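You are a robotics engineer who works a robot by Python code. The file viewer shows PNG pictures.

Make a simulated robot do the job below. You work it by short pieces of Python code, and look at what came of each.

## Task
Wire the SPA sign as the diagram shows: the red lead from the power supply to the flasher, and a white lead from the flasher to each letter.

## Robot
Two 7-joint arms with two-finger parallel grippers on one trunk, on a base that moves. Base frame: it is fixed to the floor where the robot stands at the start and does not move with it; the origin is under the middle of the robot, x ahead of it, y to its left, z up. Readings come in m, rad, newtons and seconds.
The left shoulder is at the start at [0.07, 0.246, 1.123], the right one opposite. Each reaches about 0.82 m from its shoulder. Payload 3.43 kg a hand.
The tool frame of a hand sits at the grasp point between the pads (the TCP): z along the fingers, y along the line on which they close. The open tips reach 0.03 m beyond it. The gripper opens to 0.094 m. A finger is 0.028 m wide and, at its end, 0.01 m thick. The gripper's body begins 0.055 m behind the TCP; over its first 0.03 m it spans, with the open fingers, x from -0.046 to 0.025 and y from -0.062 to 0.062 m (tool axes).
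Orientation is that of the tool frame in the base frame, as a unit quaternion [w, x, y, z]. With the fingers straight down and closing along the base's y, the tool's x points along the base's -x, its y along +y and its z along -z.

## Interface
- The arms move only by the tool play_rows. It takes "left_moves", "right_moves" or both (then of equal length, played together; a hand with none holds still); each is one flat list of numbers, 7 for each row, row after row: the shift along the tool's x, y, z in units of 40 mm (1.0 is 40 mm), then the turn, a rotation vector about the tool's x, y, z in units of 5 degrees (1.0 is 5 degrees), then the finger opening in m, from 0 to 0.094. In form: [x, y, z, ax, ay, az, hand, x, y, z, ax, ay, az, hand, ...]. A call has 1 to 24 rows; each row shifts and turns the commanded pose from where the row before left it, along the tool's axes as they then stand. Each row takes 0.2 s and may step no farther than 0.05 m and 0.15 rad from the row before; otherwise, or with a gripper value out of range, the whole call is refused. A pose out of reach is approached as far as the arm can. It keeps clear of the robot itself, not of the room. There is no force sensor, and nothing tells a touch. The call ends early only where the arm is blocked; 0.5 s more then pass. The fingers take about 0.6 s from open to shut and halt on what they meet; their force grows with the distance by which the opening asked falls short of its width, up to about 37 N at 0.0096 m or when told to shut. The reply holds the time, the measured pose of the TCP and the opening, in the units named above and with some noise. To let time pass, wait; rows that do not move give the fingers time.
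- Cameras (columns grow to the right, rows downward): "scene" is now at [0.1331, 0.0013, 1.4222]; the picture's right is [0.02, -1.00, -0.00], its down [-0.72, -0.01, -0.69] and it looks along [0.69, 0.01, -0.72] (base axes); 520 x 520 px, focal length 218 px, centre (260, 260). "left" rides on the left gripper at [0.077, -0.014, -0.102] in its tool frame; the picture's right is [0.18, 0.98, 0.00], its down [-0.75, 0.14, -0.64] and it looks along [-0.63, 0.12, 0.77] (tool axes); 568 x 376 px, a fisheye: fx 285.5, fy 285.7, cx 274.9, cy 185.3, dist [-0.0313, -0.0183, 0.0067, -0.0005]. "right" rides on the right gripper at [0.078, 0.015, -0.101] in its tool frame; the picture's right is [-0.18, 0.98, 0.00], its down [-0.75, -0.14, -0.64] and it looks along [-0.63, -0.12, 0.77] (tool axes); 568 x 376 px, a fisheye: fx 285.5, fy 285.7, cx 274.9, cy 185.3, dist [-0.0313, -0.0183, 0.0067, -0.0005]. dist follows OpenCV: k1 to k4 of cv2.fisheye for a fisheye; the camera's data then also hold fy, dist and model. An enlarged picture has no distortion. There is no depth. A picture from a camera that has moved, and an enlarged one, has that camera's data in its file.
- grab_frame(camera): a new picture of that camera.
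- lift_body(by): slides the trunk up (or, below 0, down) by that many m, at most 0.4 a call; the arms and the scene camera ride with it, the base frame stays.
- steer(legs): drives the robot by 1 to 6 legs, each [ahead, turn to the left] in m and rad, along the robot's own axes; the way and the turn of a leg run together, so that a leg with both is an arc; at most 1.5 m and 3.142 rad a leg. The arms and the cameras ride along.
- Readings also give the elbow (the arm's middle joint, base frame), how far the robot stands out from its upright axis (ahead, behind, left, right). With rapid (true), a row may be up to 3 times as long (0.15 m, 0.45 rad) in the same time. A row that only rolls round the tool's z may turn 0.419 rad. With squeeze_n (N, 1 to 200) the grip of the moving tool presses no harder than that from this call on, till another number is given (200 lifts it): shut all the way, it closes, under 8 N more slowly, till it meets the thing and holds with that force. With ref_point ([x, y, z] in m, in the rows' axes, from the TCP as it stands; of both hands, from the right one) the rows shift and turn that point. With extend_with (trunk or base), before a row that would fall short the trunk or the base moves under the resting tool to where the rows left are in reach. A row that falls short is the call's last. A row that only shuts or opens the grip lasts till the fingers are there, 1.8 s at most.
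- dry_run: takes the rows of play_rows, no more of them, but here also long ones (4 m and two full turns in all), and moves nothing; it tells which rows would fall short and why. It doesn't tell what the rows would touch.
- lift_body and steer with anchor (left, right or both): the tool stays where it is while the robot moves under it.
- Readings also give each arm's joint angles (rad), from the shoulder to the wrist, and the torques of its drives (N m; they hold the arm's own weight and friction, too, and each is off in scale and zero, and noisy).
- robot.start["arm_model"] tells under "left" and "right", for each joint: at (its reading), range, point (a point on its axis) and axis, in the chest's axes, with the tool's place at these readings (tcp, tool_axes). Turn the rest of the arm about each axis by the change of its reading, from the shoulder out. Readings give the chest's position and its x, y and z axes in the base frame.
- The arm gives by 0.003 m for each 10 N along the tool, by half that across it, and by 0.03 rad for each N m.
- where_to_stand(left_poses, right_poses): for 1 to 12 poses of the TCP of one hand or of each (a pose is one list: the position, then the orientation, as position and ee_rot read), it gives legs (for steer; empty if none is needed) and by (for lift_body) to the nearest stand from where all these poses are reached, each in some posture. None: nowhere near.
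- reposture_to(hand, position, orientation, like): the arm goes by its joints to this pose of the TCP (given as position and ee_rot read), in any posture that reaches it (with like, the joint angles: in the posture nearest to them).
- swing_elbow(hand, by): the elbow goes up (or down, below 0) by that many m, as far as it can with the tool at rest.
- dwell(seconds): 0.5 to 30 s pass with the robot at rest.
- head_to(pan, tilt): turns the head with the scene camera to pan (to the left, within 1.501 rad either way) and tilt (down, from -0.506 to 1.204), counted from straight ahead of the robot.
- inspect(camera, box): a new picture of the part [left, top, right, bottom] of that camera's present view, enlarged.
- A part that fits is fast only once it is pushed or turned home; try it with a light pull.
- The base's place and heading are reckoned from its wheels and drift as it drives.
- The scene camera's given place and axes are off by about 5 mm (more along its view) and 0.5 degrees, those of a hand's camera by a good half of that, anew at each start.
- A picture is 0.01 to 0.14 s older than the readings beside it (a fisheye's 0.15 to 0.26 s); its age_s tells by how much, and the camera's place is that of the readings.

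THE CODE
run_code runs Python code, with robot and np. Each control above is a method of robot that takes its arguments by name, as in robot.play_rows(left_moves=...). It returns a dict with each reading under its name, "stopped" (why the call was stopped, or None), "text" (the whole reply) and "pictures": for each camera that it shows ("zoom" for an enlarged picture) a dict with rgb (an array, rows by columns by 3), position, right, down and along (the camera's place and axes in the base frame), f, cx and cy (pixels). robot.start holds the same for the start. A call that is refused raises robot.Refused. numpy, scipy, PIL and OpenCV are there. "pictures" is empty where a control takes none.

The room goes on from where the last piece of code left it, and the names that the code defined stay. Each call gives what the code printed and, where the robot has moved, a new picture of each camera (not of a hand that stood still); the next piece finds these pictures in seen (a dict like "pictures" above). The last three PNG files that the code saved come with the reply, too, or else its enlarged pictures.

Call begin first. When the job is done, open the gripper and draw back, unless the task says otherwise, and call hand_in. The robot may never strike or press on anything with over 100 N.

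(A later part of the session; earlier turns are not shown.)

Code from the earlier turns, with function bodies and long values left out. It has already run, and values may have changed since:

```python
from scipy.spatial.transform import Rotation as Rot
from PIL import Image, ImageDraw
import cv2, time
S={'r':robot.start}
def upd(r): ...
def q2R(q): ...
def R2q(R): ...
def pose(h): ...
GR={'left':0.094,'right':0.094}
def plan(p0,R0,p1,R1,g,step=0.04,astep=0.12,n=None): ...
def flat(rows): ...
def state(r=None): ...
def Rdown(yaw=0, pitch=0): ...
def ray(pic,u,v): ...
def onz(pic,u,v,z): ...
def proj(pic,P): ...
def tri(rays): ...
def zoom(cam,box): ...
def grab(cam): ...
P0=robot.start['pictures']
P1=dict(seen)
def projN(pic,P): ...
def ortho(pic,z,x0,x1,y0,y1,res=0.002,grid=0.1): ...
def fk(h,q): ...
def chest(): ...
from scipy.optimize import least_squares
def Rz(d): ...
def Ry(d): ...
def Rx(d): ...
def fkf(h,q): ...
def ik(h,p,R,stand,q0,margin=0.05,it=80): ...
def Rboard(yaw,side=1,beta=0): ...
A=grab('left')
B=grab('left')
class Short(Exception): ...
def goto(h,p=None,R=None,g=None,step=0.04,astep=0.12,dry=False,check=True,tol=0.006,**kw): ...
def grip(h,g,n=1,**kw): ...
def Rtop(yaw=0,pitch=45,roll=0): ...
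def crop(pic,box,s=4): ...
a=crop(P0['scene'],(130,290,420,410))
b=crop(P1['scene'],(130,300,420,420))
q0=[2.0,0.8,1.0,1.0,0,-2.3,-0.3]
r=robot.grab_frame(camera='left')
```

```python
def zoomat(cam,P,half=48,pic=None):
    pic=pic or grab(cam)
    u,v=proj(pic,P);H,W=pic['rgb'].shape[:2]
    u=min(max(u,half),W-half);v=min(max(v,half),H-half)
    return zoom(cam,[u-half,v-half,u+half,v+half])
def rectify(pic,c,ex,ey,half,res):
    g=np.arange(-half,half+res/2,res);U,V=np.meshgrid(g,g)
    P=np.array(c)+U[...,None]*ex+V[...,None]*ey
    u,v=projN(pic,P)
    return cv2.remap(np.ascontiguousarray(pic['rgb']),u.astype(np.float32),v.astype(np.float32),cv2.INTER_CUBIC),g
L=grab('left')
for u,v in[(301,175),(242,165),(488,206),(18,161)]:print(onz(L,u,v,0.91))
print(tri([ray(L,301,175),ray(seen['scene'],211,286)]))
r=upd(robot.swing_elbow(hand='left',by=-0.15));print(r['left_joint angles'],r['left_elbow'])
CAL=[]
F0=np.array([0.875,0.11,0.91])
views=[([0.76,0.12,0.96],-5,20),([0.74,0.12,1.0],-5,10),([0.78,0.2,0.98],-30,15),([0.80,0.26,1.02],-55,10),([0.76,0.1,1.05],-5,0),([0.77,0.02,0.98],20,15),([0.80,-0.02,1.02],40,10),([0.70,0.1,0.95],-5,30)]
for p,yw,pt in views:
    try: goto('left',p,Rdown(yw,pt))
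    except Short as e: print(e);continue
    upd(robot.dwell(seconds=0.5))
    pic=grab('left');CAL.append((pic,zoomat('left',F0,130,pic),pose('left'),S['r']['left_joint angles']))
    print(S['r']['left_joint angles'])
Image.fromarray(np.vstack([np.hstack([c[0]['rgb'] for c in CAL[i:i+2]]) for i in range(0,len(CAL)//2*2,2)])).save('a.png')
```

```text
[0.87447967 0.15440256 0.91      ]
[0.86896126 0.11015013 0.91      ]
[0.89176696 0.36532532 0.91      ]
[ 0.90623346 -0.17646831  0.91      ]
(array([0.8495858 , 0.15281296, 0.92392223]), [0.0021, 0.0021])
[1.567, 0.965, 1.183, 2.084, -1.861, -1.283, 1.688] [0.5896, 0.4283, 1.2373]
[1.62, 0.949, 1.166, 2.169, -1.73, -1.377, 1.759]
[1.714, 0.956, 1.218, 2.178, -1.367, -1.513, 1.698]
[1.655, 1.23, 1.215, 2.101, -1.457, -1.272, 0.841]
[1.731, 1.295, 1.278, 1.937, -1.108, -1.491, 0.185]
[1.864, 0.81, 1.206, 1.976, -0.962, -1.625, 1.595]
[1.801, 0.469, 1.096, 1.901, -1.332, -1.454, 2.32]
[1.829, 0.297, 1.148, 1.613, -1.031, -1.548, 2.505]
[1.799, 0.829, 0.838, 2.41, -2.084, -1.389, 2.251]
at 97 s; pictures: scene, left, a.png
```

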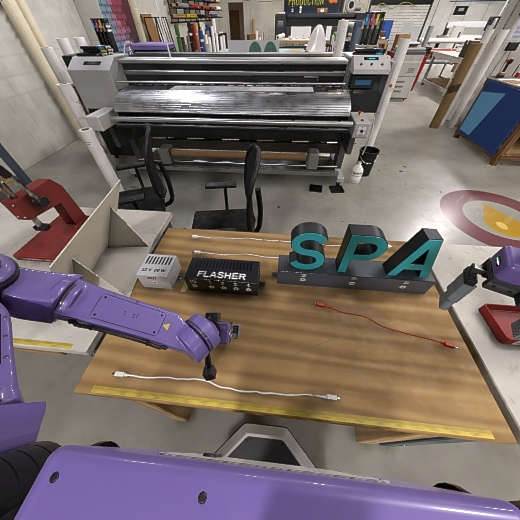

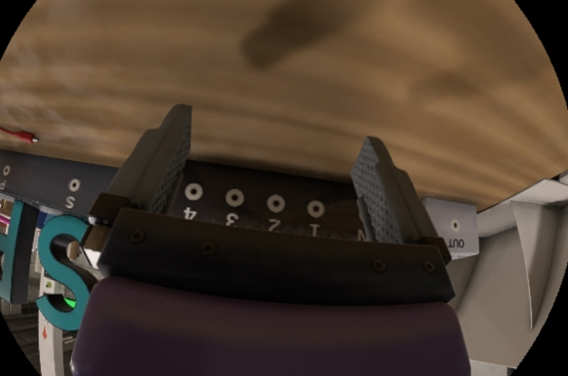

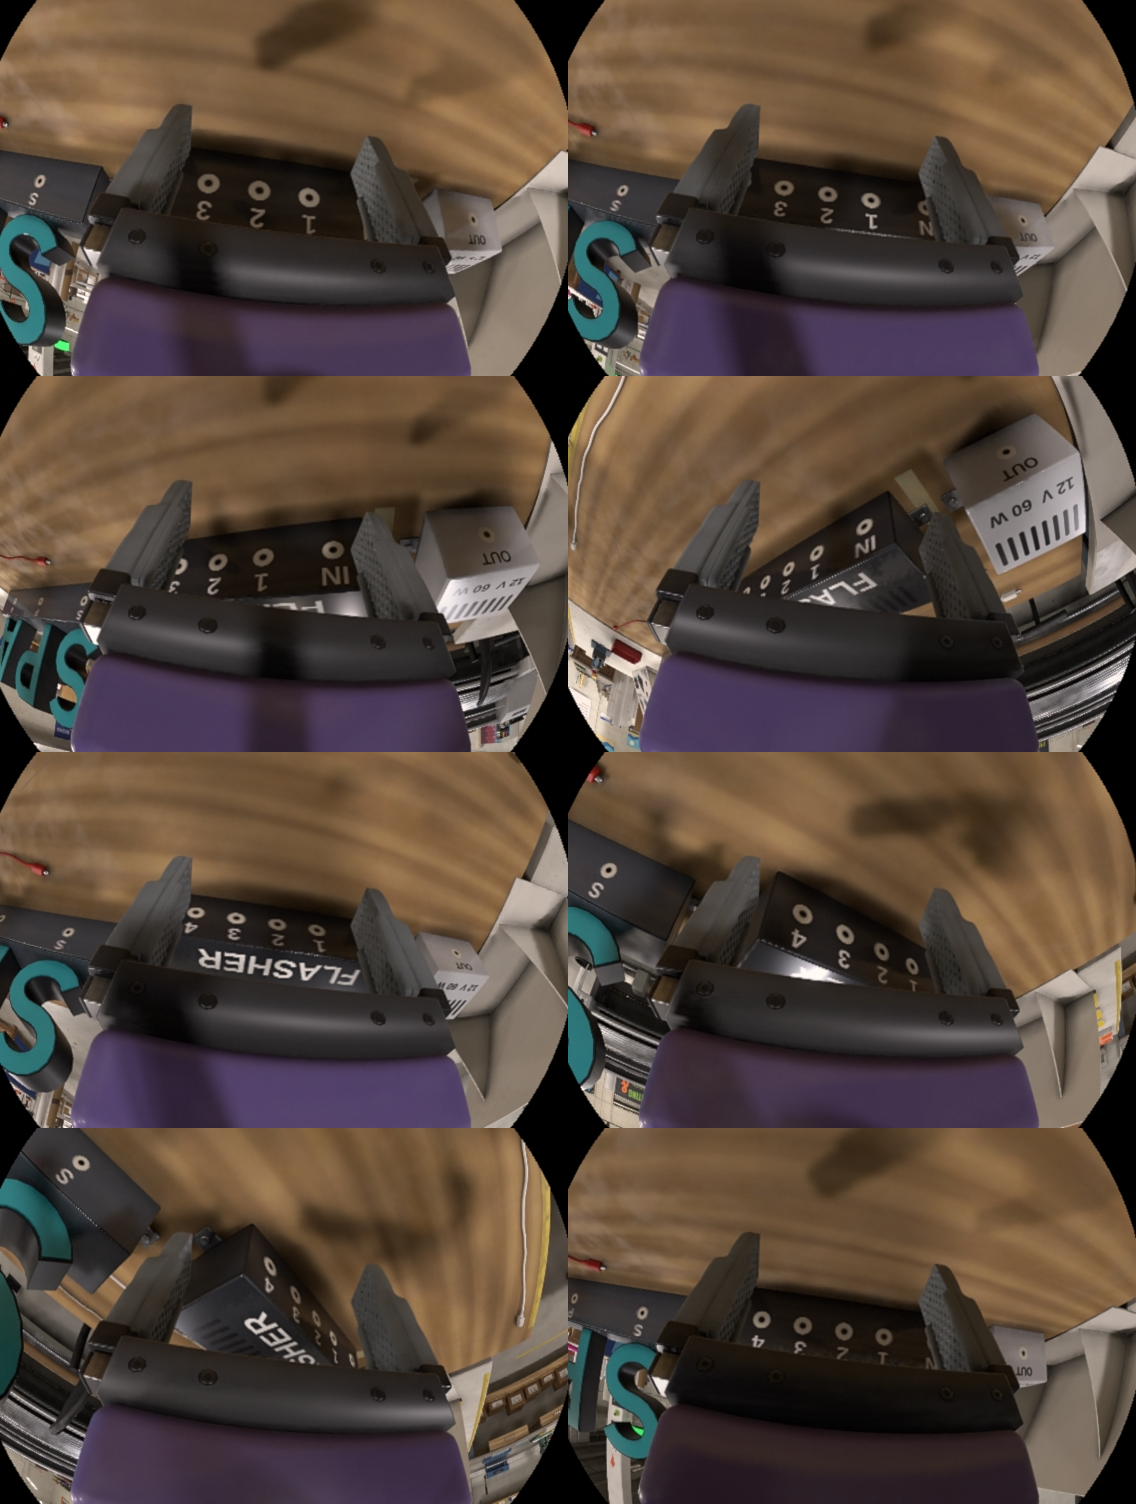

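```python
OBS={0:{'1':(309,197),'2':(259,190),'3':(208,183),'S':(39,181)},
1:{'1':(303,200),'2':(260,194),'3':(216,188),'S':(54,191)},
2:{'IN':(333,174),'1':(263,181),'2':(218,186),'OUT':(487,158)},
3:{'IN':(296,150),'1':(249,177),'2':(220,193),'OUT':(438,76)},
4:{'1':(317,179),'2':(277,172),'3':(236,166),'S':(68,180)},
5:{'4':(234,162),'3':(277,182),'2':(313,199),'1':(345,214),'S':(41,118)},
6:{'4':(270,139),'3':(295,167),'2':(314,192),'S':(81,35)},
7:{'1':(316,209),'2':(276,203),'3':(235,197),'4':(194,191),'S':(74,185),'OUT':(455,226)}}
SK={}
for n in['OUT','IN','1','2','3','4','S']:
    P,res=tri([ray(CAL[i][0],*OBS[i][n]) for i in OBS if n in OBS[i]]);SK[n]=P;print(n,np.round(P,4),res)
TY=-5.0
ey=Rz(TY)@[0,-1,0];ez=np.array([0,0,-1.])
ims=[]
for i in OBS:
    ims.append(np.hstack([rectify(CAL[i][1] if n not in('S','OUT') else CAL[i][0],SK[n],ey,ez,0.016,0.00025)[0] for n in list(OBS[i])[:4]]))
Image.fromarray(np.hstack([np.vstack(ims[:4]),np.vstack(ims[4:])])).save('a.png')
```

```text
OUT [0.8823 0.3568 0.9167] [0.0008, 0.0006, 0.0002]
IN [0.8692 0.2147 0.9166] [0.0013, 0.0013]
1 [0.8657 0.1548 0.9148] [0.0005, 0.0008, 0.0009, 0.0009, 0.0008, 0.0008, 0.0004]
2 [0.8626 0.1117 0.9142] [0.0003, 0.001, 0.0009, 0.0015, 0.0013, 0.0007, 0.0021, 0.0008]
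3 [0.8581 0.0692 0.9142] [0.0002, 0.0015, 0.0013, 0.0003, 0.0004, 0.001]
4 [0.8544 0.0268 0.9136] [0.0008, 0.0008, 0.0005]
S [ 0.8956 -0.1632  0.9143] [0.0008, 0.0019, 0.001, 0.0007, 0.0004, 0.0004]
at 97 s; pictures: a.png
```

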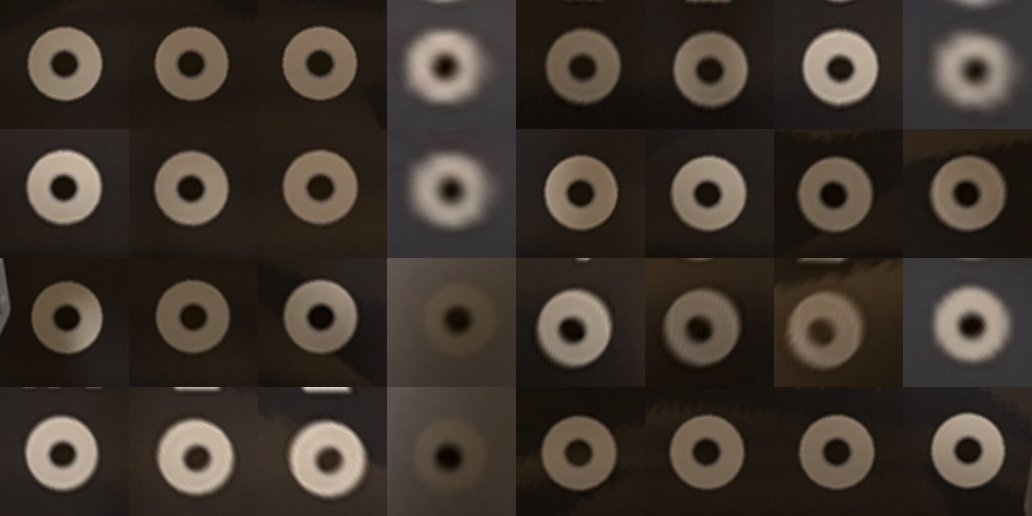

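```python
def ringfind(pic,c,TY=-5.0,half=0.016,res=0.0002,dark=False):
    ey=Rz(TY)@[0,-1,0];ez=np.array([0,0,-1.])
    im,g=rectify(pic,c,ey,ez,half,res);G=im.astype(np.float32).mean(2)
    ro=0.0065 if dark else 0.0108
    n=int(ro/res);U,V=np.meshgrid(np.arange(-n,n+1)*res,np.arange(-n,n+1)*res);rr=np.hypot(U,V)
    T=(1/(1+np.exp(-(rr-0.0032)/0.0003))*1/(1+np.exp((rr-0.0092)/0.0003))).astype(np.float32)
    M=cv2.matchTemplate(G,T,cv2.TM_CCOEFF_NORMED)
    i,j=np.unravel_index(np.argmax(M),M.shape)
    def sub(a,b,c_): return 0.5*(a-c_)/(a-2*b+c_)
    di=sub(M[i-1,j],M[i,j],M[i+1,j]) if 0<i<M.shape[0]-1 else 0
    dj=sub(M[i,j-1],M[i,j],M[i,j+1]) if 0<j<M.shape[1]-1 else 0
    P=np.array(c)+(g[0]+(j+dj+n)*res)*ey+(g[0]+(i+di+n)*res)*ez
    return P,float(M[i,j])
def camR(pic): return np.c_[pic['right'],pic['down'],pic['along']]
def fixcam(pic,x):
    # x: shift (3) and turn (3) in the camera's own axes
    R=camR(pic);U,_,Vt=np.linalg.svd(R);R=U@Vt
    q=dict(pic);q['position']=np.array(pic['position'])+R@x[:3];R2=R@Rot.from_rotvec(x[3:6]).as_matrix()
    q['right'],q['down'],q['along']=R2[:,0],R2[:,1],R2[:,2];return q
def collect(CAL,OBS,SK):
    D=[]
    for i in OBS:
        for n in OBS[i]:
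            u,v=proj(CAL[i][1],SK[n]);pic=CAL[i][1] if 40<u<528 and 40<v<528 else CAL[i][0]
            P,s=ringfind(pic,SK[n],dark=(n=='OUT'))
            if s>0.8:D.append((i,n,pic,proj(pic,P)))
            else:print('skip',i,n,s)
    return D
def calib(D,SK,fixed=None,sp=0.0003,sa=0.001,x0=np.zeros(6),free=True):
    names=sorted({d[1] for d in D});views=sorted({d[0] for d in D})
    dirs=[camR(d[2]).T@ray(d[2],*d[3])[1] for d in D]
    def res(x,show=False):
        c=x[:6];X=dict(zip(names,x[6:6+3*len(names)].reshape(-1,3)));V=dict(zip(views,x[6+3*len(names):].reshape(-1,6)))
        out=[]
        for d,dr in zip(D,dirs):
            q=fixcam(d[2],c+V[d[0]]);w=camR(q).T@(X[d[1]]-q['position'])
            e=np.cross(w,dr);out+=list(e/0.0002)
        if show:print('rms mm',np.sqrt(np.mean(np.square(out))*3)*0.2,'\nview corr',np.round(np.array(list(V.values()))*1000,2))
        for v in V.values():out+=list(v[:3]/sp)+list(v[3:]/sa)
        out+=list((c[:3]-x0[:3])/(0.003 if free else 1e-5))+list((c[3:]-x0[3:])/(0.006 if free else 1e-5))
        return np.array(out)
    x=np.r_[x0,np.ravel([SK[n] for n in names]),np.zeros(6*len(views))]
    s=least_squares(res,x,x_scale=0.001);res(s.x,True)
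    C=np.linalg.inv(s.jac.T@s.jac);sd=np.sqrt(np.diag(C))
    print('cam',np.round(s.x[:6]*1000,2),'+-',np.round(sd[:6]*1000,2))
    X=dict(zip(names,s.x[6:6+3*len(names)].reshape(-1,3)))
    for k,n in enumerate(names):print(n,np.round(X[n],4),np.round(sd[6+3*k:9+3*k]*1000,2))
    return s.x[:6],X
D=collect(CAL,OBS,SK)
cl,SK1=calib(D,SK)
```

```text
rms mm 0.08780480806719715 
view corr [[ 0.03 -0.01 -0.4   0.07 -1.11  0.33]
 [-0.05 -0.63  0.24  2.01  0.58  0.39]
 [-0.01 -0.51 -0.27  1.45  0.26  0.12]
 [ 0.11  0.52  0.2  -1.62  0.23  0.15]
 [ 0.35  0.28 -0.07 -0.93  1.01 -0.59]
 [-0.02  0.02  0.05 -0.08 -0.1   0.08]
 [-0.24  0.07  0.1  -0.14 -0.61 -0.32]
 [-0.15  0.25  0.09 -0.76 -0.42 -0.1 ]]
cam [ 1.86 -0.45 -5.63  0.45 -5.74  1.97] +- [1.03 1.05 1.98 2.37 2.59 2.99]
1 [0.8646 0.1555 0.9152] [0.55 0.55 1.1 ]
2 [0.8605 0.1121 0.915 ] [0.55 0.51 1.06]
3 [0.8563 0.0688 0.9149] [0.59 0.57 1.04]
4 [0.8519 0.0254 0.9148] [0.66 0.7  1.04]
IN [0.8704 0.2157 0.9152] [0.74 0.76 1.29]
OUT [0.8834 0.3608 0.9154] [0.9  1.38 1.56]
S [ 0.8943 -0.1691  0.9139] [0.91 1.57 1.16]
at 97 s; pictures: none, as the robot has not moved
```

```python
CC={'left':cl,'right':np.zeros(6),'scene':np.zeros(6)}
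def cg(cam): return fixcam(grab(cam),CC[cam])
def cz(cam,P,half=48,pic=None):
    pic=pic or cg(cam);return fixcam(zoomat(cam,P,half,pic),CC[cam])
TY=-5.5
goto('left',[0.66,0.25,1.02],Rdown(0,10))
goto('left',[0.62,0.30,0.97],Rdown(30,0),g=0.03)
upd(robot.dwell(seconds=0.5))
A=cg('left');za=cz('left',[0.592,0.37,0.88],50,A);print(S['r']['left_joint angles'])
goto('left',[0.56,0.37,0.96],Rdown(-5,0),g=0.03)
upd(robot.dwell(seconds=0.5))
B=cg('left');zb=cz('left',[0.592,0.37,0.88],50,B);print(S['r']['left_joint angles'])
```

```text
Traceback (most recent call last):
  File "code35", line 6, in <module>
    goto('left',[0.66,0.25,1.02],Rdown(0,10))
    ~~~~^^^^^^^^^^^^^^^^^^^^^^^^^^^^^^^^^^^^^
  File "code20", line 13, in goto
    if not ok: raise Short(r['text'])
               ^^^^^^^^^^^^^^^^^^^^^^
Short: left hand would fall short: row 3, 4, 5 (row 3: joint 4 at its end (1 is at the shoulder); short by 0.023 m and 0.052 rad; the last pose is in reach with the trunk moved by -0.15 m; with extend_with the robot looks for a place from which the rows are in reach)
at 97 s; pictures: scene
```

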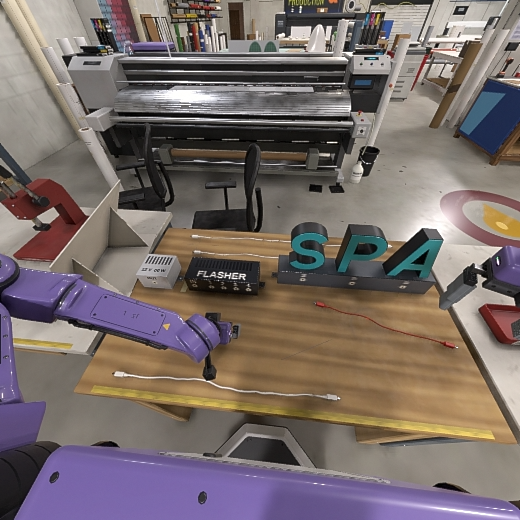

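```python
goto('right',[0.68,-0.52,1.22],Rdown(60,0))
goto('left',[0.60,-0.15,0.98],Rdown(-60,0),g=0.03)
upd(robot.dwell(seconds=0.5))
PW=np.array([0.54,-0.20,0.88])
A=cg('left');za=cz('left',PW,50,A);print(S['r']['left_joint angles'])
goto('left',[0.52,-0.19,0.95],Rdown(-5,0),g=0.03)
upd(robot.dwell(seconds=0.5))
B=cg('left');zb=cz('left',PW,50,B);print(S['r']['left_joint angles'])
```

```text
[1.709, -0.031, 1.257, 1.792, -1.08, -1.457, 1.246]
[1.805, -0.328, 1.15, 1.752, -1.082, -1.234, 2.334]
at 106 s; pictures: scene, right, left, 173_zoom.png, 178_zoom.png
```

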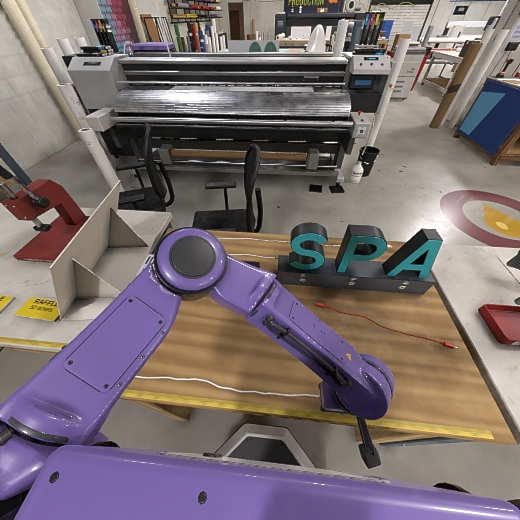

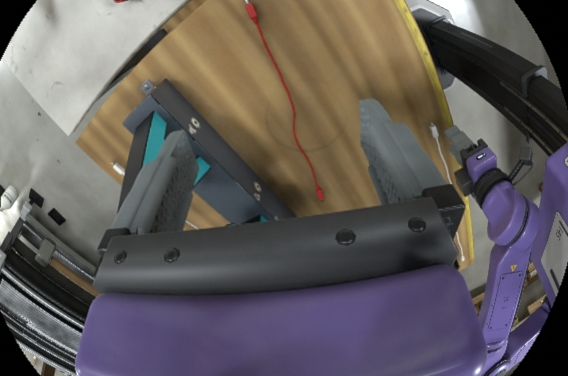

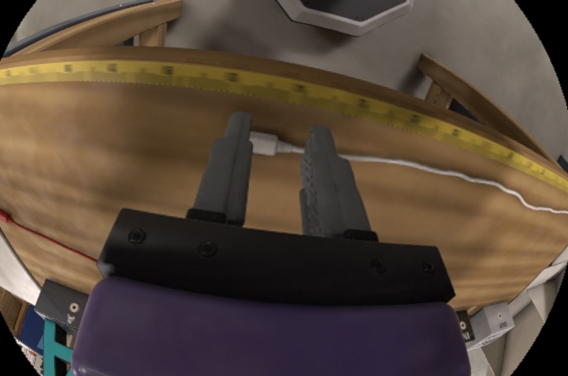

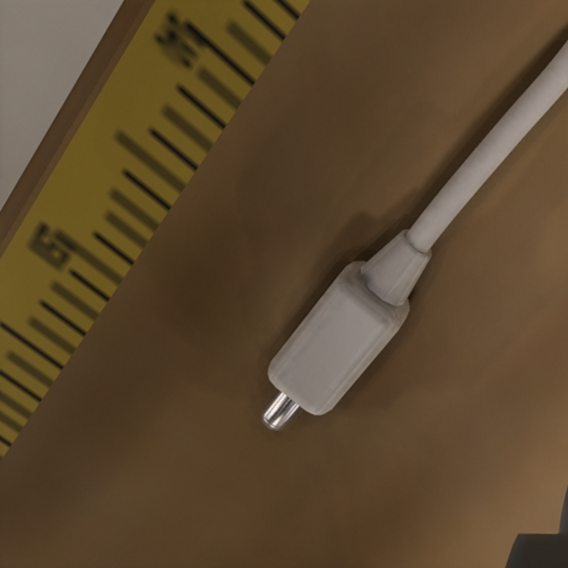

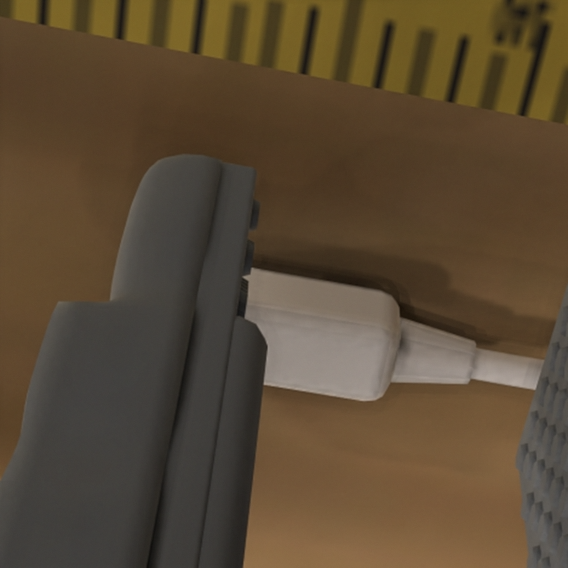

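```python
goto('left',[0.52,-0.19,0.95],Rdown(-5,0),g=0.094);upd(robot.dwell(seconds=0.8))
zb=cz('left',PW,50)
goto('left',[0.545,-0.13,0.93],Rdown(-95,20));upd(robot.dwell(seconds=0.5))
zc=cz('left',PW,50);print(S['r']['left_joint angles'])
def ortho2(pic,c,yaw,half,res,grid=0.01,z=None):
    # top view around c: up = direction yaw
    ex=Rz(yaw)@[0,-1,0];ey_=Rz(yaw)@[-1,0,0]
    im,g=rectify(pic,c,ex,ey_,half,res);im=Image.fromarray(im);d=ImageDraw.Draw(im,'RGBA')
    k=int(half/grid)
    for t in np.arange(-k,k+1)*grid:
        s=(t+half)/res;a=110 if abs(t)<1e-9 else 45
        d.line([(s,0),(s,im.height)],fill=(0,255,255,a));d.line([(0,s),(im.width,s)],fill=(0,255,255,a))
        d.text((s+2,2),'%d'%round(-t*1000),fill=(255,255,0,255));d.text((2,s+1),'%d'%round(-t*1000),fill=(255,255,0,255))
    return np.array(im)
Image.fromarray(np.hstack([ortho2(z,[0.54,-0.20,0.875],-95.5,0.05,0.0002) for z in(za,zb,zc)])).save('o1.png')
Image.fromarray(np.hstack([z['rgb'] for z in(za,zb,zc)])).save('a.png')
```

```text
[1.679, 0.126, 1.079, 2.122, -1.693, -0.932, 0.801]
at 112 s; pictures: scene, left, o1.png, a.png
```

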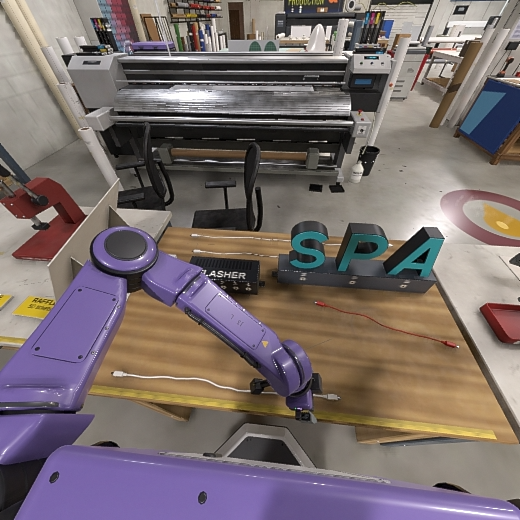

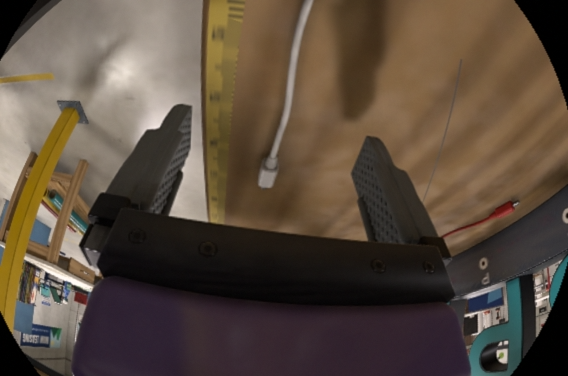

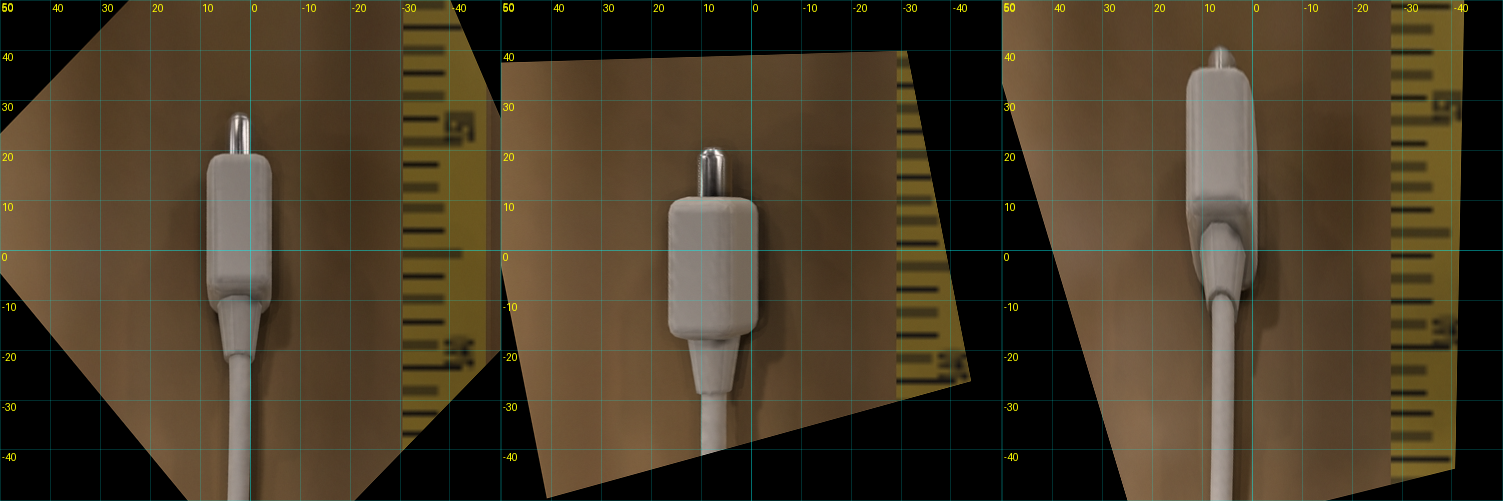

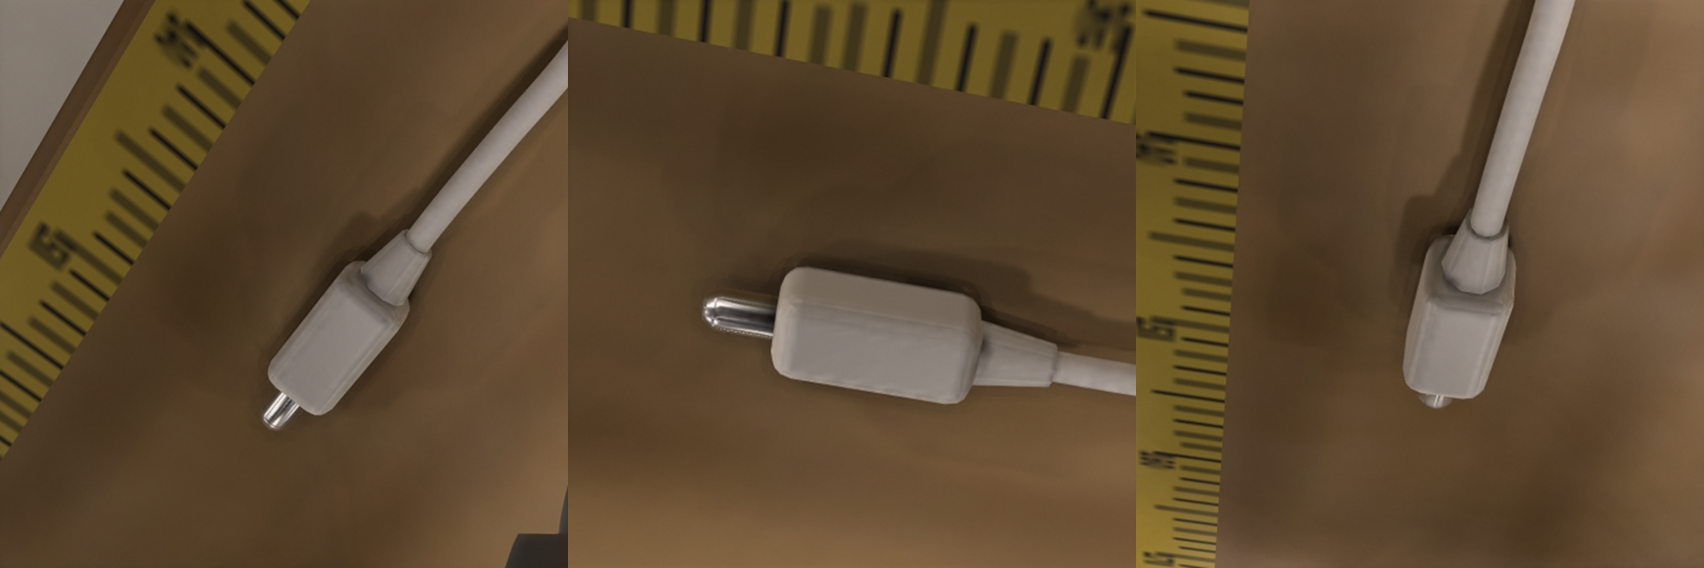

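```python
print('14',tri([ray(za,183,42),ray(zb,1108-568,22),ray(zc,1160-1136,150)]))
print('pin tip',tri([ray(za,273,422),ray(zb,712-568,313),ray(zc,1437-1136,400)]))
print('relief end',tri([ray(za,419,242),ray(zb,1055-568,366),ray(zc,1489-1136,231)]))
goto('left',[0.68,-0.05,0.97],Rdown(-50,15),g=0.012)
goto('left',[0.70,0.0,0.925],Rdown(-5.5,25),g=0.012)
def probe(h,d,n,step=0.001,show=True):
    out=[]
    for i in range(n):
        p,R=pose(h);v=R.T@(np.array(d)*step)/0.04
        r=upd(robot.play_rows(**{h+'_moves':list(map(float,v))+[0,0,0,GR[h]]}))
        out.append((r[h+'_position'],r[h+'_joint torques']))
        if show:print(r[h+'_position'],r[h+'_joint torques'],np.round(force(h),1),r['stopped'])
    return out
def force(h,t0=None):
    r=S['r'];t,Rt,pts,ax=fkf(h,r[h+'_joint angles']);c,Rc=chest()
    J=np.cross(ax,t-pts)@Rc.T
    tau=np.array(r[h+'_joint torques'])-np.array(TQ0[h])
    return -np.linalg.lstsq(J,tau,rcond=None)[0]
TQ0={}
def tare(h): TQ0[h]=S['r'][h+'_joint torques']
tare('left');state()
o=probe('left',[0,0,-1],7,0.002)
```

```text
14 (array([ 0.50249365, -0.17386692,  0.87868878]), [0.0007, 0.0022, 0.0028])
pin tip (array([ 0.54117914, -0.21904374,  0.88549744]), [0.0008, 0.0011, 0.0017])
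relief end (array([ 0.54525535, -0.17387733,  0.88584183]), [0.0006, 0.0016, 0.0021])
left [ 7.008e-01 -6.000e-04  9.239e-01] [ 0.217  0.047  0.975 -0.011] w 0.012 elb [0.6686, 0.2741, 1.2963]
right [ 0.6807 -0.5222  1.2201] [ 0.002 -0.499  0.866  0.001] w 0.0939 elb [0.3766, -0.5568, 1.2724]
t 115.6 base [0.2915, -0.0188, -0.086] chest [0.2939, -0.0176, 1.2505]
[0.6992, -0.0003, 0.9221] [12.45, 0.58, 5.79, 1.84, -0.36, -0.3, -0.05] [ 0.2  0.5 -0. ] None
[0.6994, -0.0009, 0.9211] [12.26, 0.46, 5.61, 1.73, -0.44, -0.26, 0.02] [-0.2  0.9  1.1] None
[0.699, -0.0011, 0.9178] [12.29, 0.41, 5.61, 1.69, -0.41, -0.28, 0.0] [-0.3  1.   1.1] None
[0.7007, -0.0008, 0.9177] [12.37, 0.5, 5.68, 1.64, -0.43, -0.25, 0.03] [-0.4  1.   0.9] None
[0.6997, -0.0014, 0.9139] [12.35, 0.49, 5.61, 1.66, -0.43, -0.28, 0.0] [-0.3  0.9  1. ] None
[0.6995, -0.0006, 0.9122] [12.61, 1.41, 5.41, 2.31, -0.27, -0.19, 0.01] [ 1.3 -2.2 -2.2] None
[0.6994, -0.0006, 0.9122] [9.57, -0.2, 4.14, 2.12, 0.18, 0.35, 0.03] [0.4 2.3 8.4] None
at 119 s; pictures: scene, left
```

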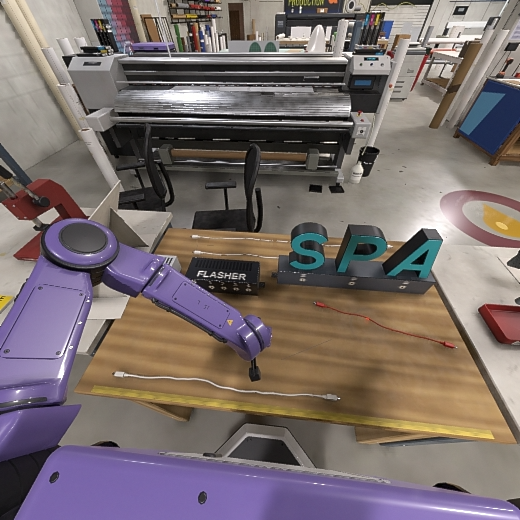

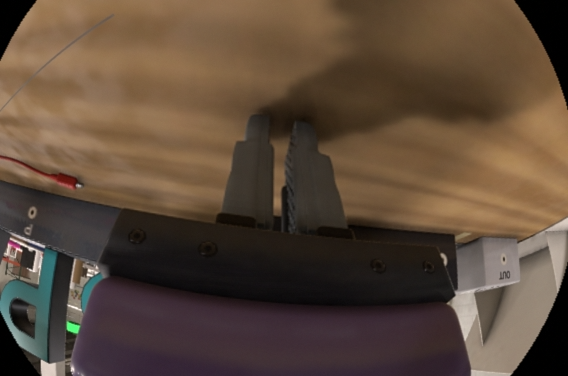

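```python
TZ=0.879
goto('left',[0.70,0.0,0.96],Rdown(-5.5,25))
goto('left',[0.75,0.27,1.12],Rdown(-40,0))
SK=dict(SK1);SK['P']=SK['S']+Rz(TY)@[0,-0.17,0];SK['A']=SK['S']+Rz(TY)@[0,-0.34,0]
goto('right',[0.72,-0.42,1.08],Rdown(10,0))
print(S['r']['right_joint angles'])
CALR=[]
def avgpose(h,n=4):
    ps=[];Rs=[]
    for i in range(n):
        upd(robot.dwell(seconds=0.5));p,R=pose(h);ps.append(p);Rs.append(R)
    return np.mean(ps,0),Rot.from_matrix(Rs).mean().as_matrix(),np.std(ps,0)
views=[([0.76,-0.50,0.98],-5,10),([0.78,-0.34,0.97],-5,15),([0.72,-0.36,1.0],-5,5),([0.79,-0.42,1.0],35,10),([0.79,-0.25,0.99],-40,10),([0.80,-0.17,0.96],-5,20),([0.78,-0.12,1.0],30,10),([0.77,0.0,0.98],20,12),([0.76,0.05,0.97],-5,15)]
for p,yw,pt in views:
    try: goto('right',p,Rdown(yw,pt))
    except Short as e: print(e);continue
    upd(robot.dwell(seconds=0.5))
    pic=grab('right');CALR.append((pic,zoom('right',[120,60,430,240]),pose('right'),S['r']['right_joint angles']))
    print(S['r']['right_joint angles'])
ims=[c[0]['rgb'][:250] for c in CALR]
while len(ims)%2:ims.append(ims[-1]*0)
Image.fromarray(np.vstack([np.hstack(ims[i:i+2]) for i in range(0,len(ims),2)])).save('a.png')
```

```text
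[1.71, 1.347, 1.477, 1.925, -0.895, -1.955, 0.96]
[1.546, 1.381, 1.374, 1.721, -1.265, -1.405, 0.761]
[1.513, 1.133, 1.375, 1.927, -1.494, -1.384, 1.269]
[1.623, 1.278, 1.346, 2.051, -1.225, -1.607, 1.272]
[1.559, 1.222, 1.428, 1.71, -1.133, -1.485, 0.22]
[1.66, 0.785, 1.248, 1.824, -1.288, -1.574, 2.15]
[1.522, 0.658, 1.281, 1.864, -1.663, -1.396, 1.754]
[1.58, 0.581, 1.377, 1.805, -1.292, -1.466, 1.066]
[1.571, 0.202, 1.346, 1.62, -1.344, -1.463, 1.457]
[1.621, -0.03, 1.258, 1.496, -1.333, -1.496, 2.021]
at 144 s; pictures: scene, right, left, a.png
```

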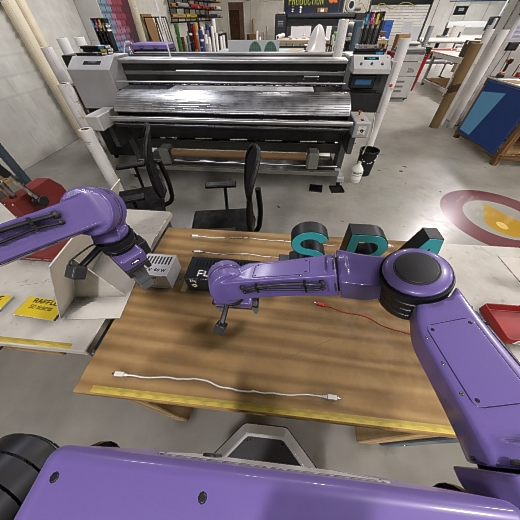

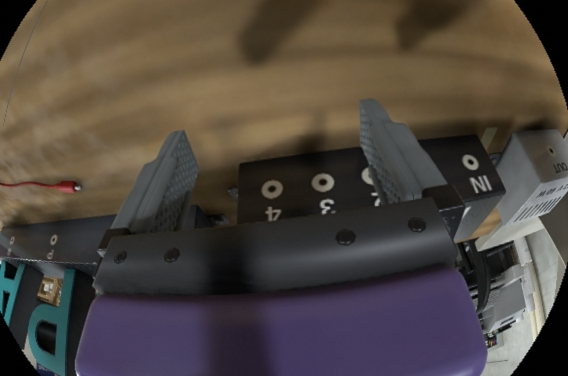

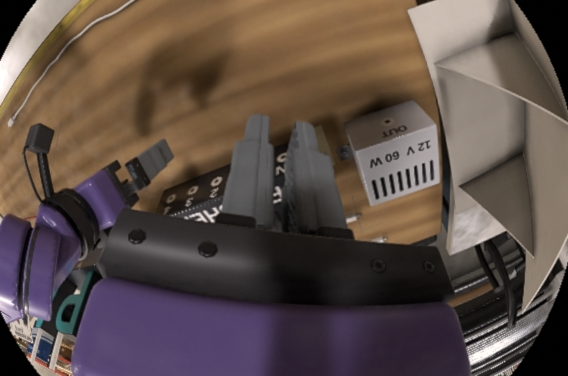

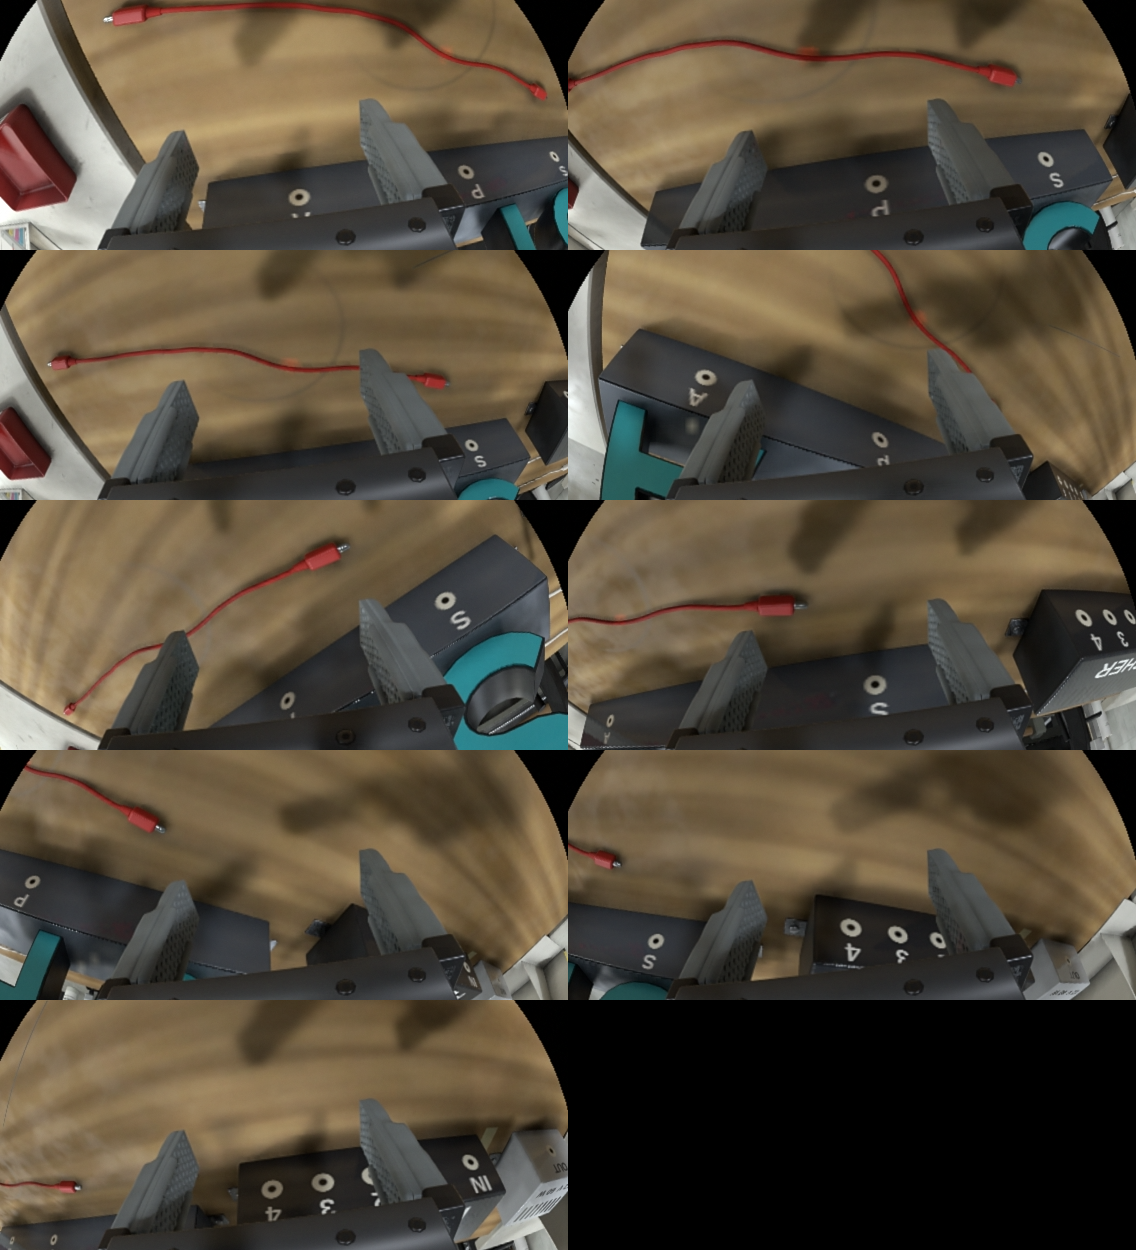

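```python
OBSR={0:{'A':(299,197),'P':(466,172)},1:{'P':(308,184),'S':(478,159)},2:{'S':(472,195)},3:{'A':(138,127),'P':(312,190)},4:{'S':(445,101),'P':(287,199)},5:{'S':(307,185),'4':(516,118),'3':(542,116)},6:{'P':(32,132)},7:{'S':(88,191),'4':(282,178),'3':(330,185)},8:{'4':(272,189),'3':(323,183),'IN':(470,163),'P':(54,239)}}
SKR=dict(SK)
for n in['S','P','A','4','3']:
    P,res=tri([ray(CALR[i][0],*OBSR[i][n]) for i in OBSR if n in OBSR[i]]);SKR[n]=P;print(n,np.round(P,4),res)
DR=collect(CALR,OBSR,SKR)
cr,SK2=calib(DR,SKR,sp=0.0006,sa=0.0015)
cl,SK1=calib(D,SK,sp=0.0006,sa=0.0015)
z=cz('left',pose('right')[0],48)
```

```text
S [ 0.8929 -0.1649  0.9123] [0.0014, 0.0005, 0.0001, 0.0003, 0.0012]
P [ 0.8783 -0.3347  0.9111] [0.0008, 0.0019, 0.0016, 0.0022, 0.0015, 0.0006]
A [ 0.8618 -0.5036  0.9126] [0.0005, 0.0005]
4 [0.8511 0.0246 0.9115] [0.0008, 0.0012, 0.0008]
3 [0.855  0.0678 0.9114] [0.0005, 0.0009, 0.0007]
rms mm 0.07524399958149273 
view corr [[ 0.08  0.31  0.09 -0.44  0.02  0.48]
 [-0.36 -0.95 -0.05  1.44 -0.44 -0.03]
 [-0.11  0.39  0.08 -0.66 -0.31  0.58]
 [ 0.43 -0.08 -0.17  0.17  0.77 -0.13]
 [ 0.17  0.31 -0.37 -0.34  0.28  0.34]
 [-0.34 -0.46  0.39  0.88 -1.06  0.8 ]
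 [-0.02  0.62  0.14 -0.79  0.18 -0.93]
 [ 0.3   0.24 -0.47 -0.38  0.27 -0.37]
 [-0.15 -0.27  0.38  0.35  0.45 -0.86]]
code34:44: RuntimeWarning: invalid value encountered in sqrt
  C=np.linalg.inv(s.jac.T@s.jac);sd=np.sqrt(np.diag(C))
cam [-0.41  3.    0.34  3.66  2.44 -2.12] +- [0.95 2.18 1.71 3.3  2.42 1.47]
3 [0.8571 0.0682 0.9118] [1.38 0.99 2.73]
4 [0.8529 0.025  0.912 ] [1.24 0.89 2.7 ]
A [ 0.8641 -0.5033  0.914 ] [2.58 1.09 3.59]
IN [1.6827 0.7669 0.3757] [nan nan nan]
P [ 0.8795 -0.3345  0.913 ] [0.77 0.94 2.65]
S [ 0.8949 -0.1654  0.9127] [0.98 0.86 2.6 ]
rms mm 0.04841982649376406 
view corr [[ 0.08 -0.08 -0.8   0.15 -1.15  0.33]
 [-0.12 -0.78  0.36  1.4   0.4   0.11]
 [-0.04 -0.68 -0.48  1.17  0.27  0.36]
 [ 0.23  0.71  0.36 -1.26  0.27  0.12]
 [ 0.46  0.44 -0.09 -0.83  0.77 -0.9 ]
 [ 0.    0.05  0.03 -0.08 -0.09  0.14]
 [-0.34  0.03  0.24 -0.01 -0.53 -0.17]
 [-0.23  0.3   0.25 -0.47 -0.2   0.04]]
cam [ 1.17 -0.34 -3.33  1.02 -4.32  0.44] +- [1.34 1.46 2.45 2.99 3.28 3.65]
1 [0.8651 0.155  0.9147] [0.77 0.79 1.63]
2 [0.8611 0.1119 0.9146] [0.77 0.75 1.59]
3 [0.857  0.0688 0.9145] [0.81 0.82 1.57]
4 [0.8527 0.0257 0.9145] [0.88 0.97 1.57]
IN [0.8707 0.2149 0.9147] [0.92 1.02 1.8 ]
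OUT [0.8836 0.3593 0.9147] [1.18 1.83 2.13]
S [ 0.8951 -0.1674  0.9137] [1.18 2.07 1.74]
at 144 s; pictures: 256_zoom.png
```

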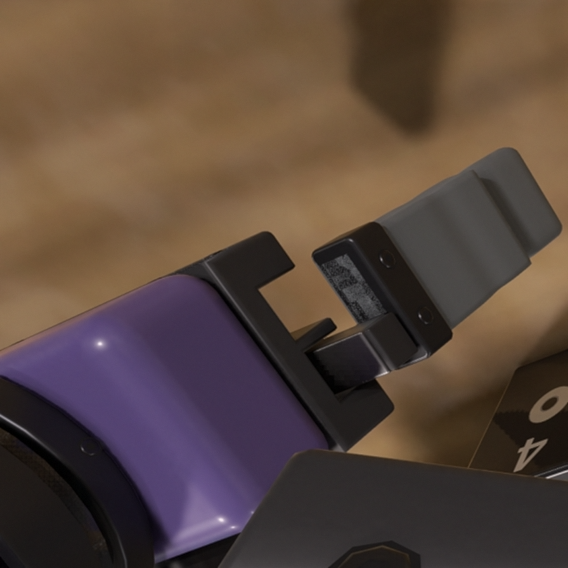

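```python
def calib2(sets,SK,sp=0.0006,sa=0.0015,z0=0.914):
    DD=[(h,(h,d[0]),d[1],d[2],camR(d[2]).T@ray(d[2],*d[3])[1]) for h in sets for d in sets[h]]
    names=sorted({d[2] for d in DD});views=sorted({d[1] for d in DD});hs=list(sets)
    def un(x): return dict(zip(hs,x[:12].reshape(2,6))),dict(zip(names,x[12:12+3*len(names)].reshape(-1,3))),dict(zip(views,x[12+3*len(names):].reshape(-1,6)))
    def res(x):
        c,X,V=un(x);out=[]
        for h,vw,n,pic,dr in DD:
            q=fixcam(pic,c[h]+V[vw]);w=camR(q).T@(X[n]-q['position']);out+=list(np.cross(w,dr)/0.0002)
        for v in V.values():out+=list(v[:3]/sp)+list(v[3:]/sa)
        for h in hs:out+=list(c[h][:3]/0.003)+list(c[h][3:]/0.005)
        for n in names:out.append((X[n][2]-z0)/0.0004)
        return np.array(out)
    x=np.r_[np.zeros(12),np.ravel([SK[n] for n in names]),np.zeros(6*len(views))]
    s=least_squares(res,x,x_scale=0.001);c,X,V=un(s.x);print('cost',s.cost)
    sd=np.sqrt(np.diag(np.linalg.inv(s.jac.T@s.jac)));print(np.round(sd[:12]*1000,1))
    for h in c:print(h,np.round(c[h]*1000,2))
    for n in X:print(n,np.round(X[n],4))
    return c,X
SK0=dict(SK1);SK0['P']=SK2['P'];SK0['A']=SK2['A']
c,SK=calib2({'left':D,'right':DR},SK0)
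CC.update(c)
for a,b in[('IN','4'),('S','A'),('S','P')]:
    d=SK[a]-SK[b];print(a,b,np.linalg.norm(d),-np.degrees(np.arctan2(d[0],d[1])))
goto('right',[0.72,-0.15,1.10],Rdown(20,0))
goto('right',[0.68,-0.36,1.25],Rdown(0,0))
state()
```

```text
cost 23.78086240858762
[0.8 0.7 0.7 2.4 2.  1.2 0.6 0.8 0.5 2.7 1.6 1.2]
left [-0.89 -1.56 -1.56 -1.84  0.35 -3.23]
right [-0.11  4.73 -0.1   5.1   1.24 -0.89]
1 [0.8651 0.1541 0.914 ]
2 [0.8613 0.1111 0.914 ]
3 [0.8574 0.0682 0.9139]
4 [0.8533 0.0252 0.914 ]
A [ 0.8656 -0.5037  0.914 ]
IN [0.8701 0.2138 0.9142]
OUT [0.8822 0.3576 0.9139]
P [ 0.88   -0.3348  0.9142]
S [ 0.8957 -0.1657  0.9139]
IN 4 0.189423206415928 -5.084566875298367
S A 0.3393332154089447 -5.0863129137887055
S P 0.16988059121943766 -5.302424596605388
left [0.7482 0.2697 1.1239] [0.001 0.338 0.941 0.   ] w 0.012 elb [0.4907, 0.4843, 1.3175]
right [ 0.6778 -0.3594  1.2498] [ 0.003 -0.001  1.     0.001] w 0.0939 elb [0.4153, -0.5393, 1.3257]
t 147.4 base [0.2914, -0.0188, -0.086] chest [0.294, -0.0173, 1.2476]
at 147 s; pictures: scene, right
```

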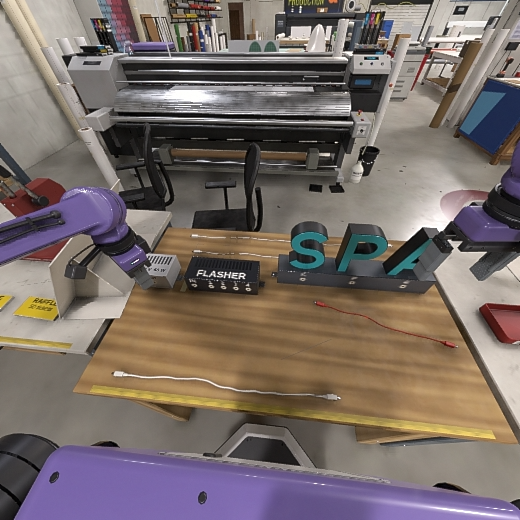

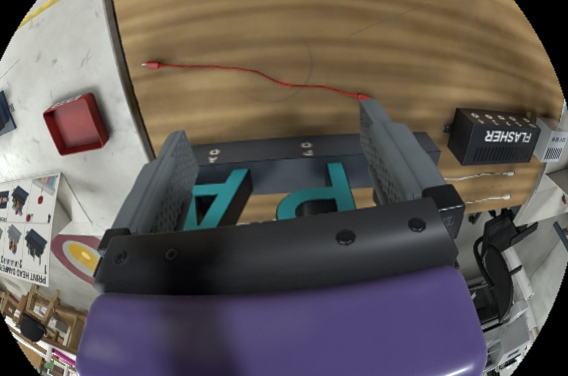

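```python
SKREF={k:v.copy() for k,v in SK.items()};TY=-5.1
goto('left',[0.78,0.22,1.30],Rdown(-60,0),g=0.05)
goto('right',[0.66,-0.36,1.33],Rdown(0,0))
r=upd(robot.steer(legs=[[0.11,0],[0,-0.42]]));print(r['stopped'])
r=upd(robot.lift_body(by=-0.06));print(r['stopped'])
r=upd(robot.head_to(pan=0.45,tilt=0.85))
state()
```

```text
None
None
left [ 0.944  -0.0052  1.2378] [ 0.001  0.669  0.743 -0.001] w 0.0503 elb [0.7929, 0.2815, 1.3483]
right [ 0.5998 -0.4837  1.2735] [-0.003  0.206  0.979  0.   ] w 0.0939 elb [0.3007, -0.5412, 1.3143]
t 155.7 base [0.4055, -0.0252, -0.498] chest [0.4033, -0.0269, 1.1909]
at 156 s; pictures: scene, right, left
```

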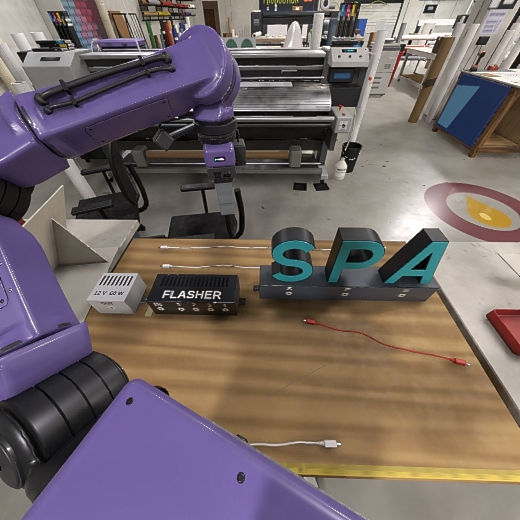

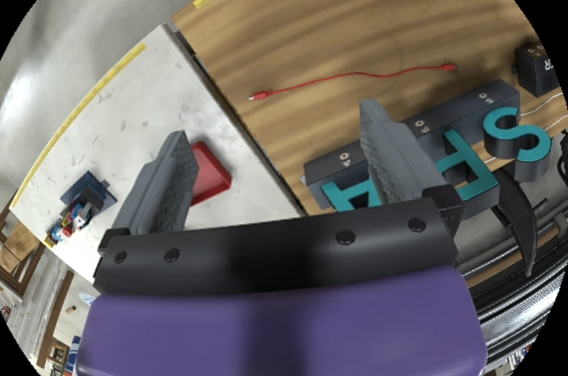

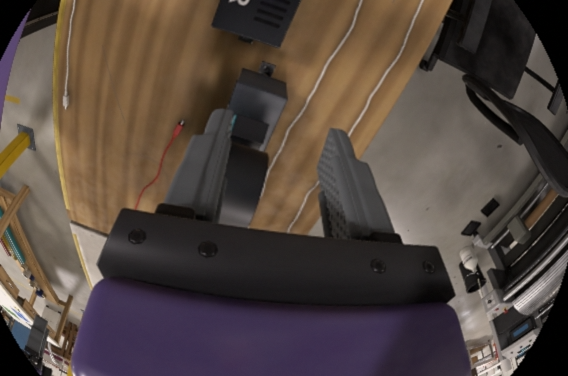

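```python
goto('left',[1.08,-0.05,1.24],Rdown(-95,0),g=0.094);upd(robot.dwell(seconds=0.6))
A=cg('left');Image.fromarray(A['rgb']).save('a.png')
za=cz('left',[1.06,-0.45,0.885],70,A)
goto('left',[1.10,0.20,1.15],Rdown(-95,0));upd(robot.dwell(seconds=0.6))
B=cg('left')
a=ortho(A,0.884,0.95,1.25,-0.75,0.45,res=0.001,grid=0.05);b=ortho(B,0.884,0.95,1.25,-0.75,0.45,res=0.001,grid=0.05)
Image.fromarray(np.vstack([np.array(a),np.array(b)])).save('o1.png')
Image.fromarray(za['rgb']).save('b.png');print(S['r']['left_joint angles'])
```

```text
[2.297, 1.194, 1.026, 1.251, -0.585, -2.231, -0.358]
at 160 s; pictures: scene, left, a.png, o1.png, b.png
```

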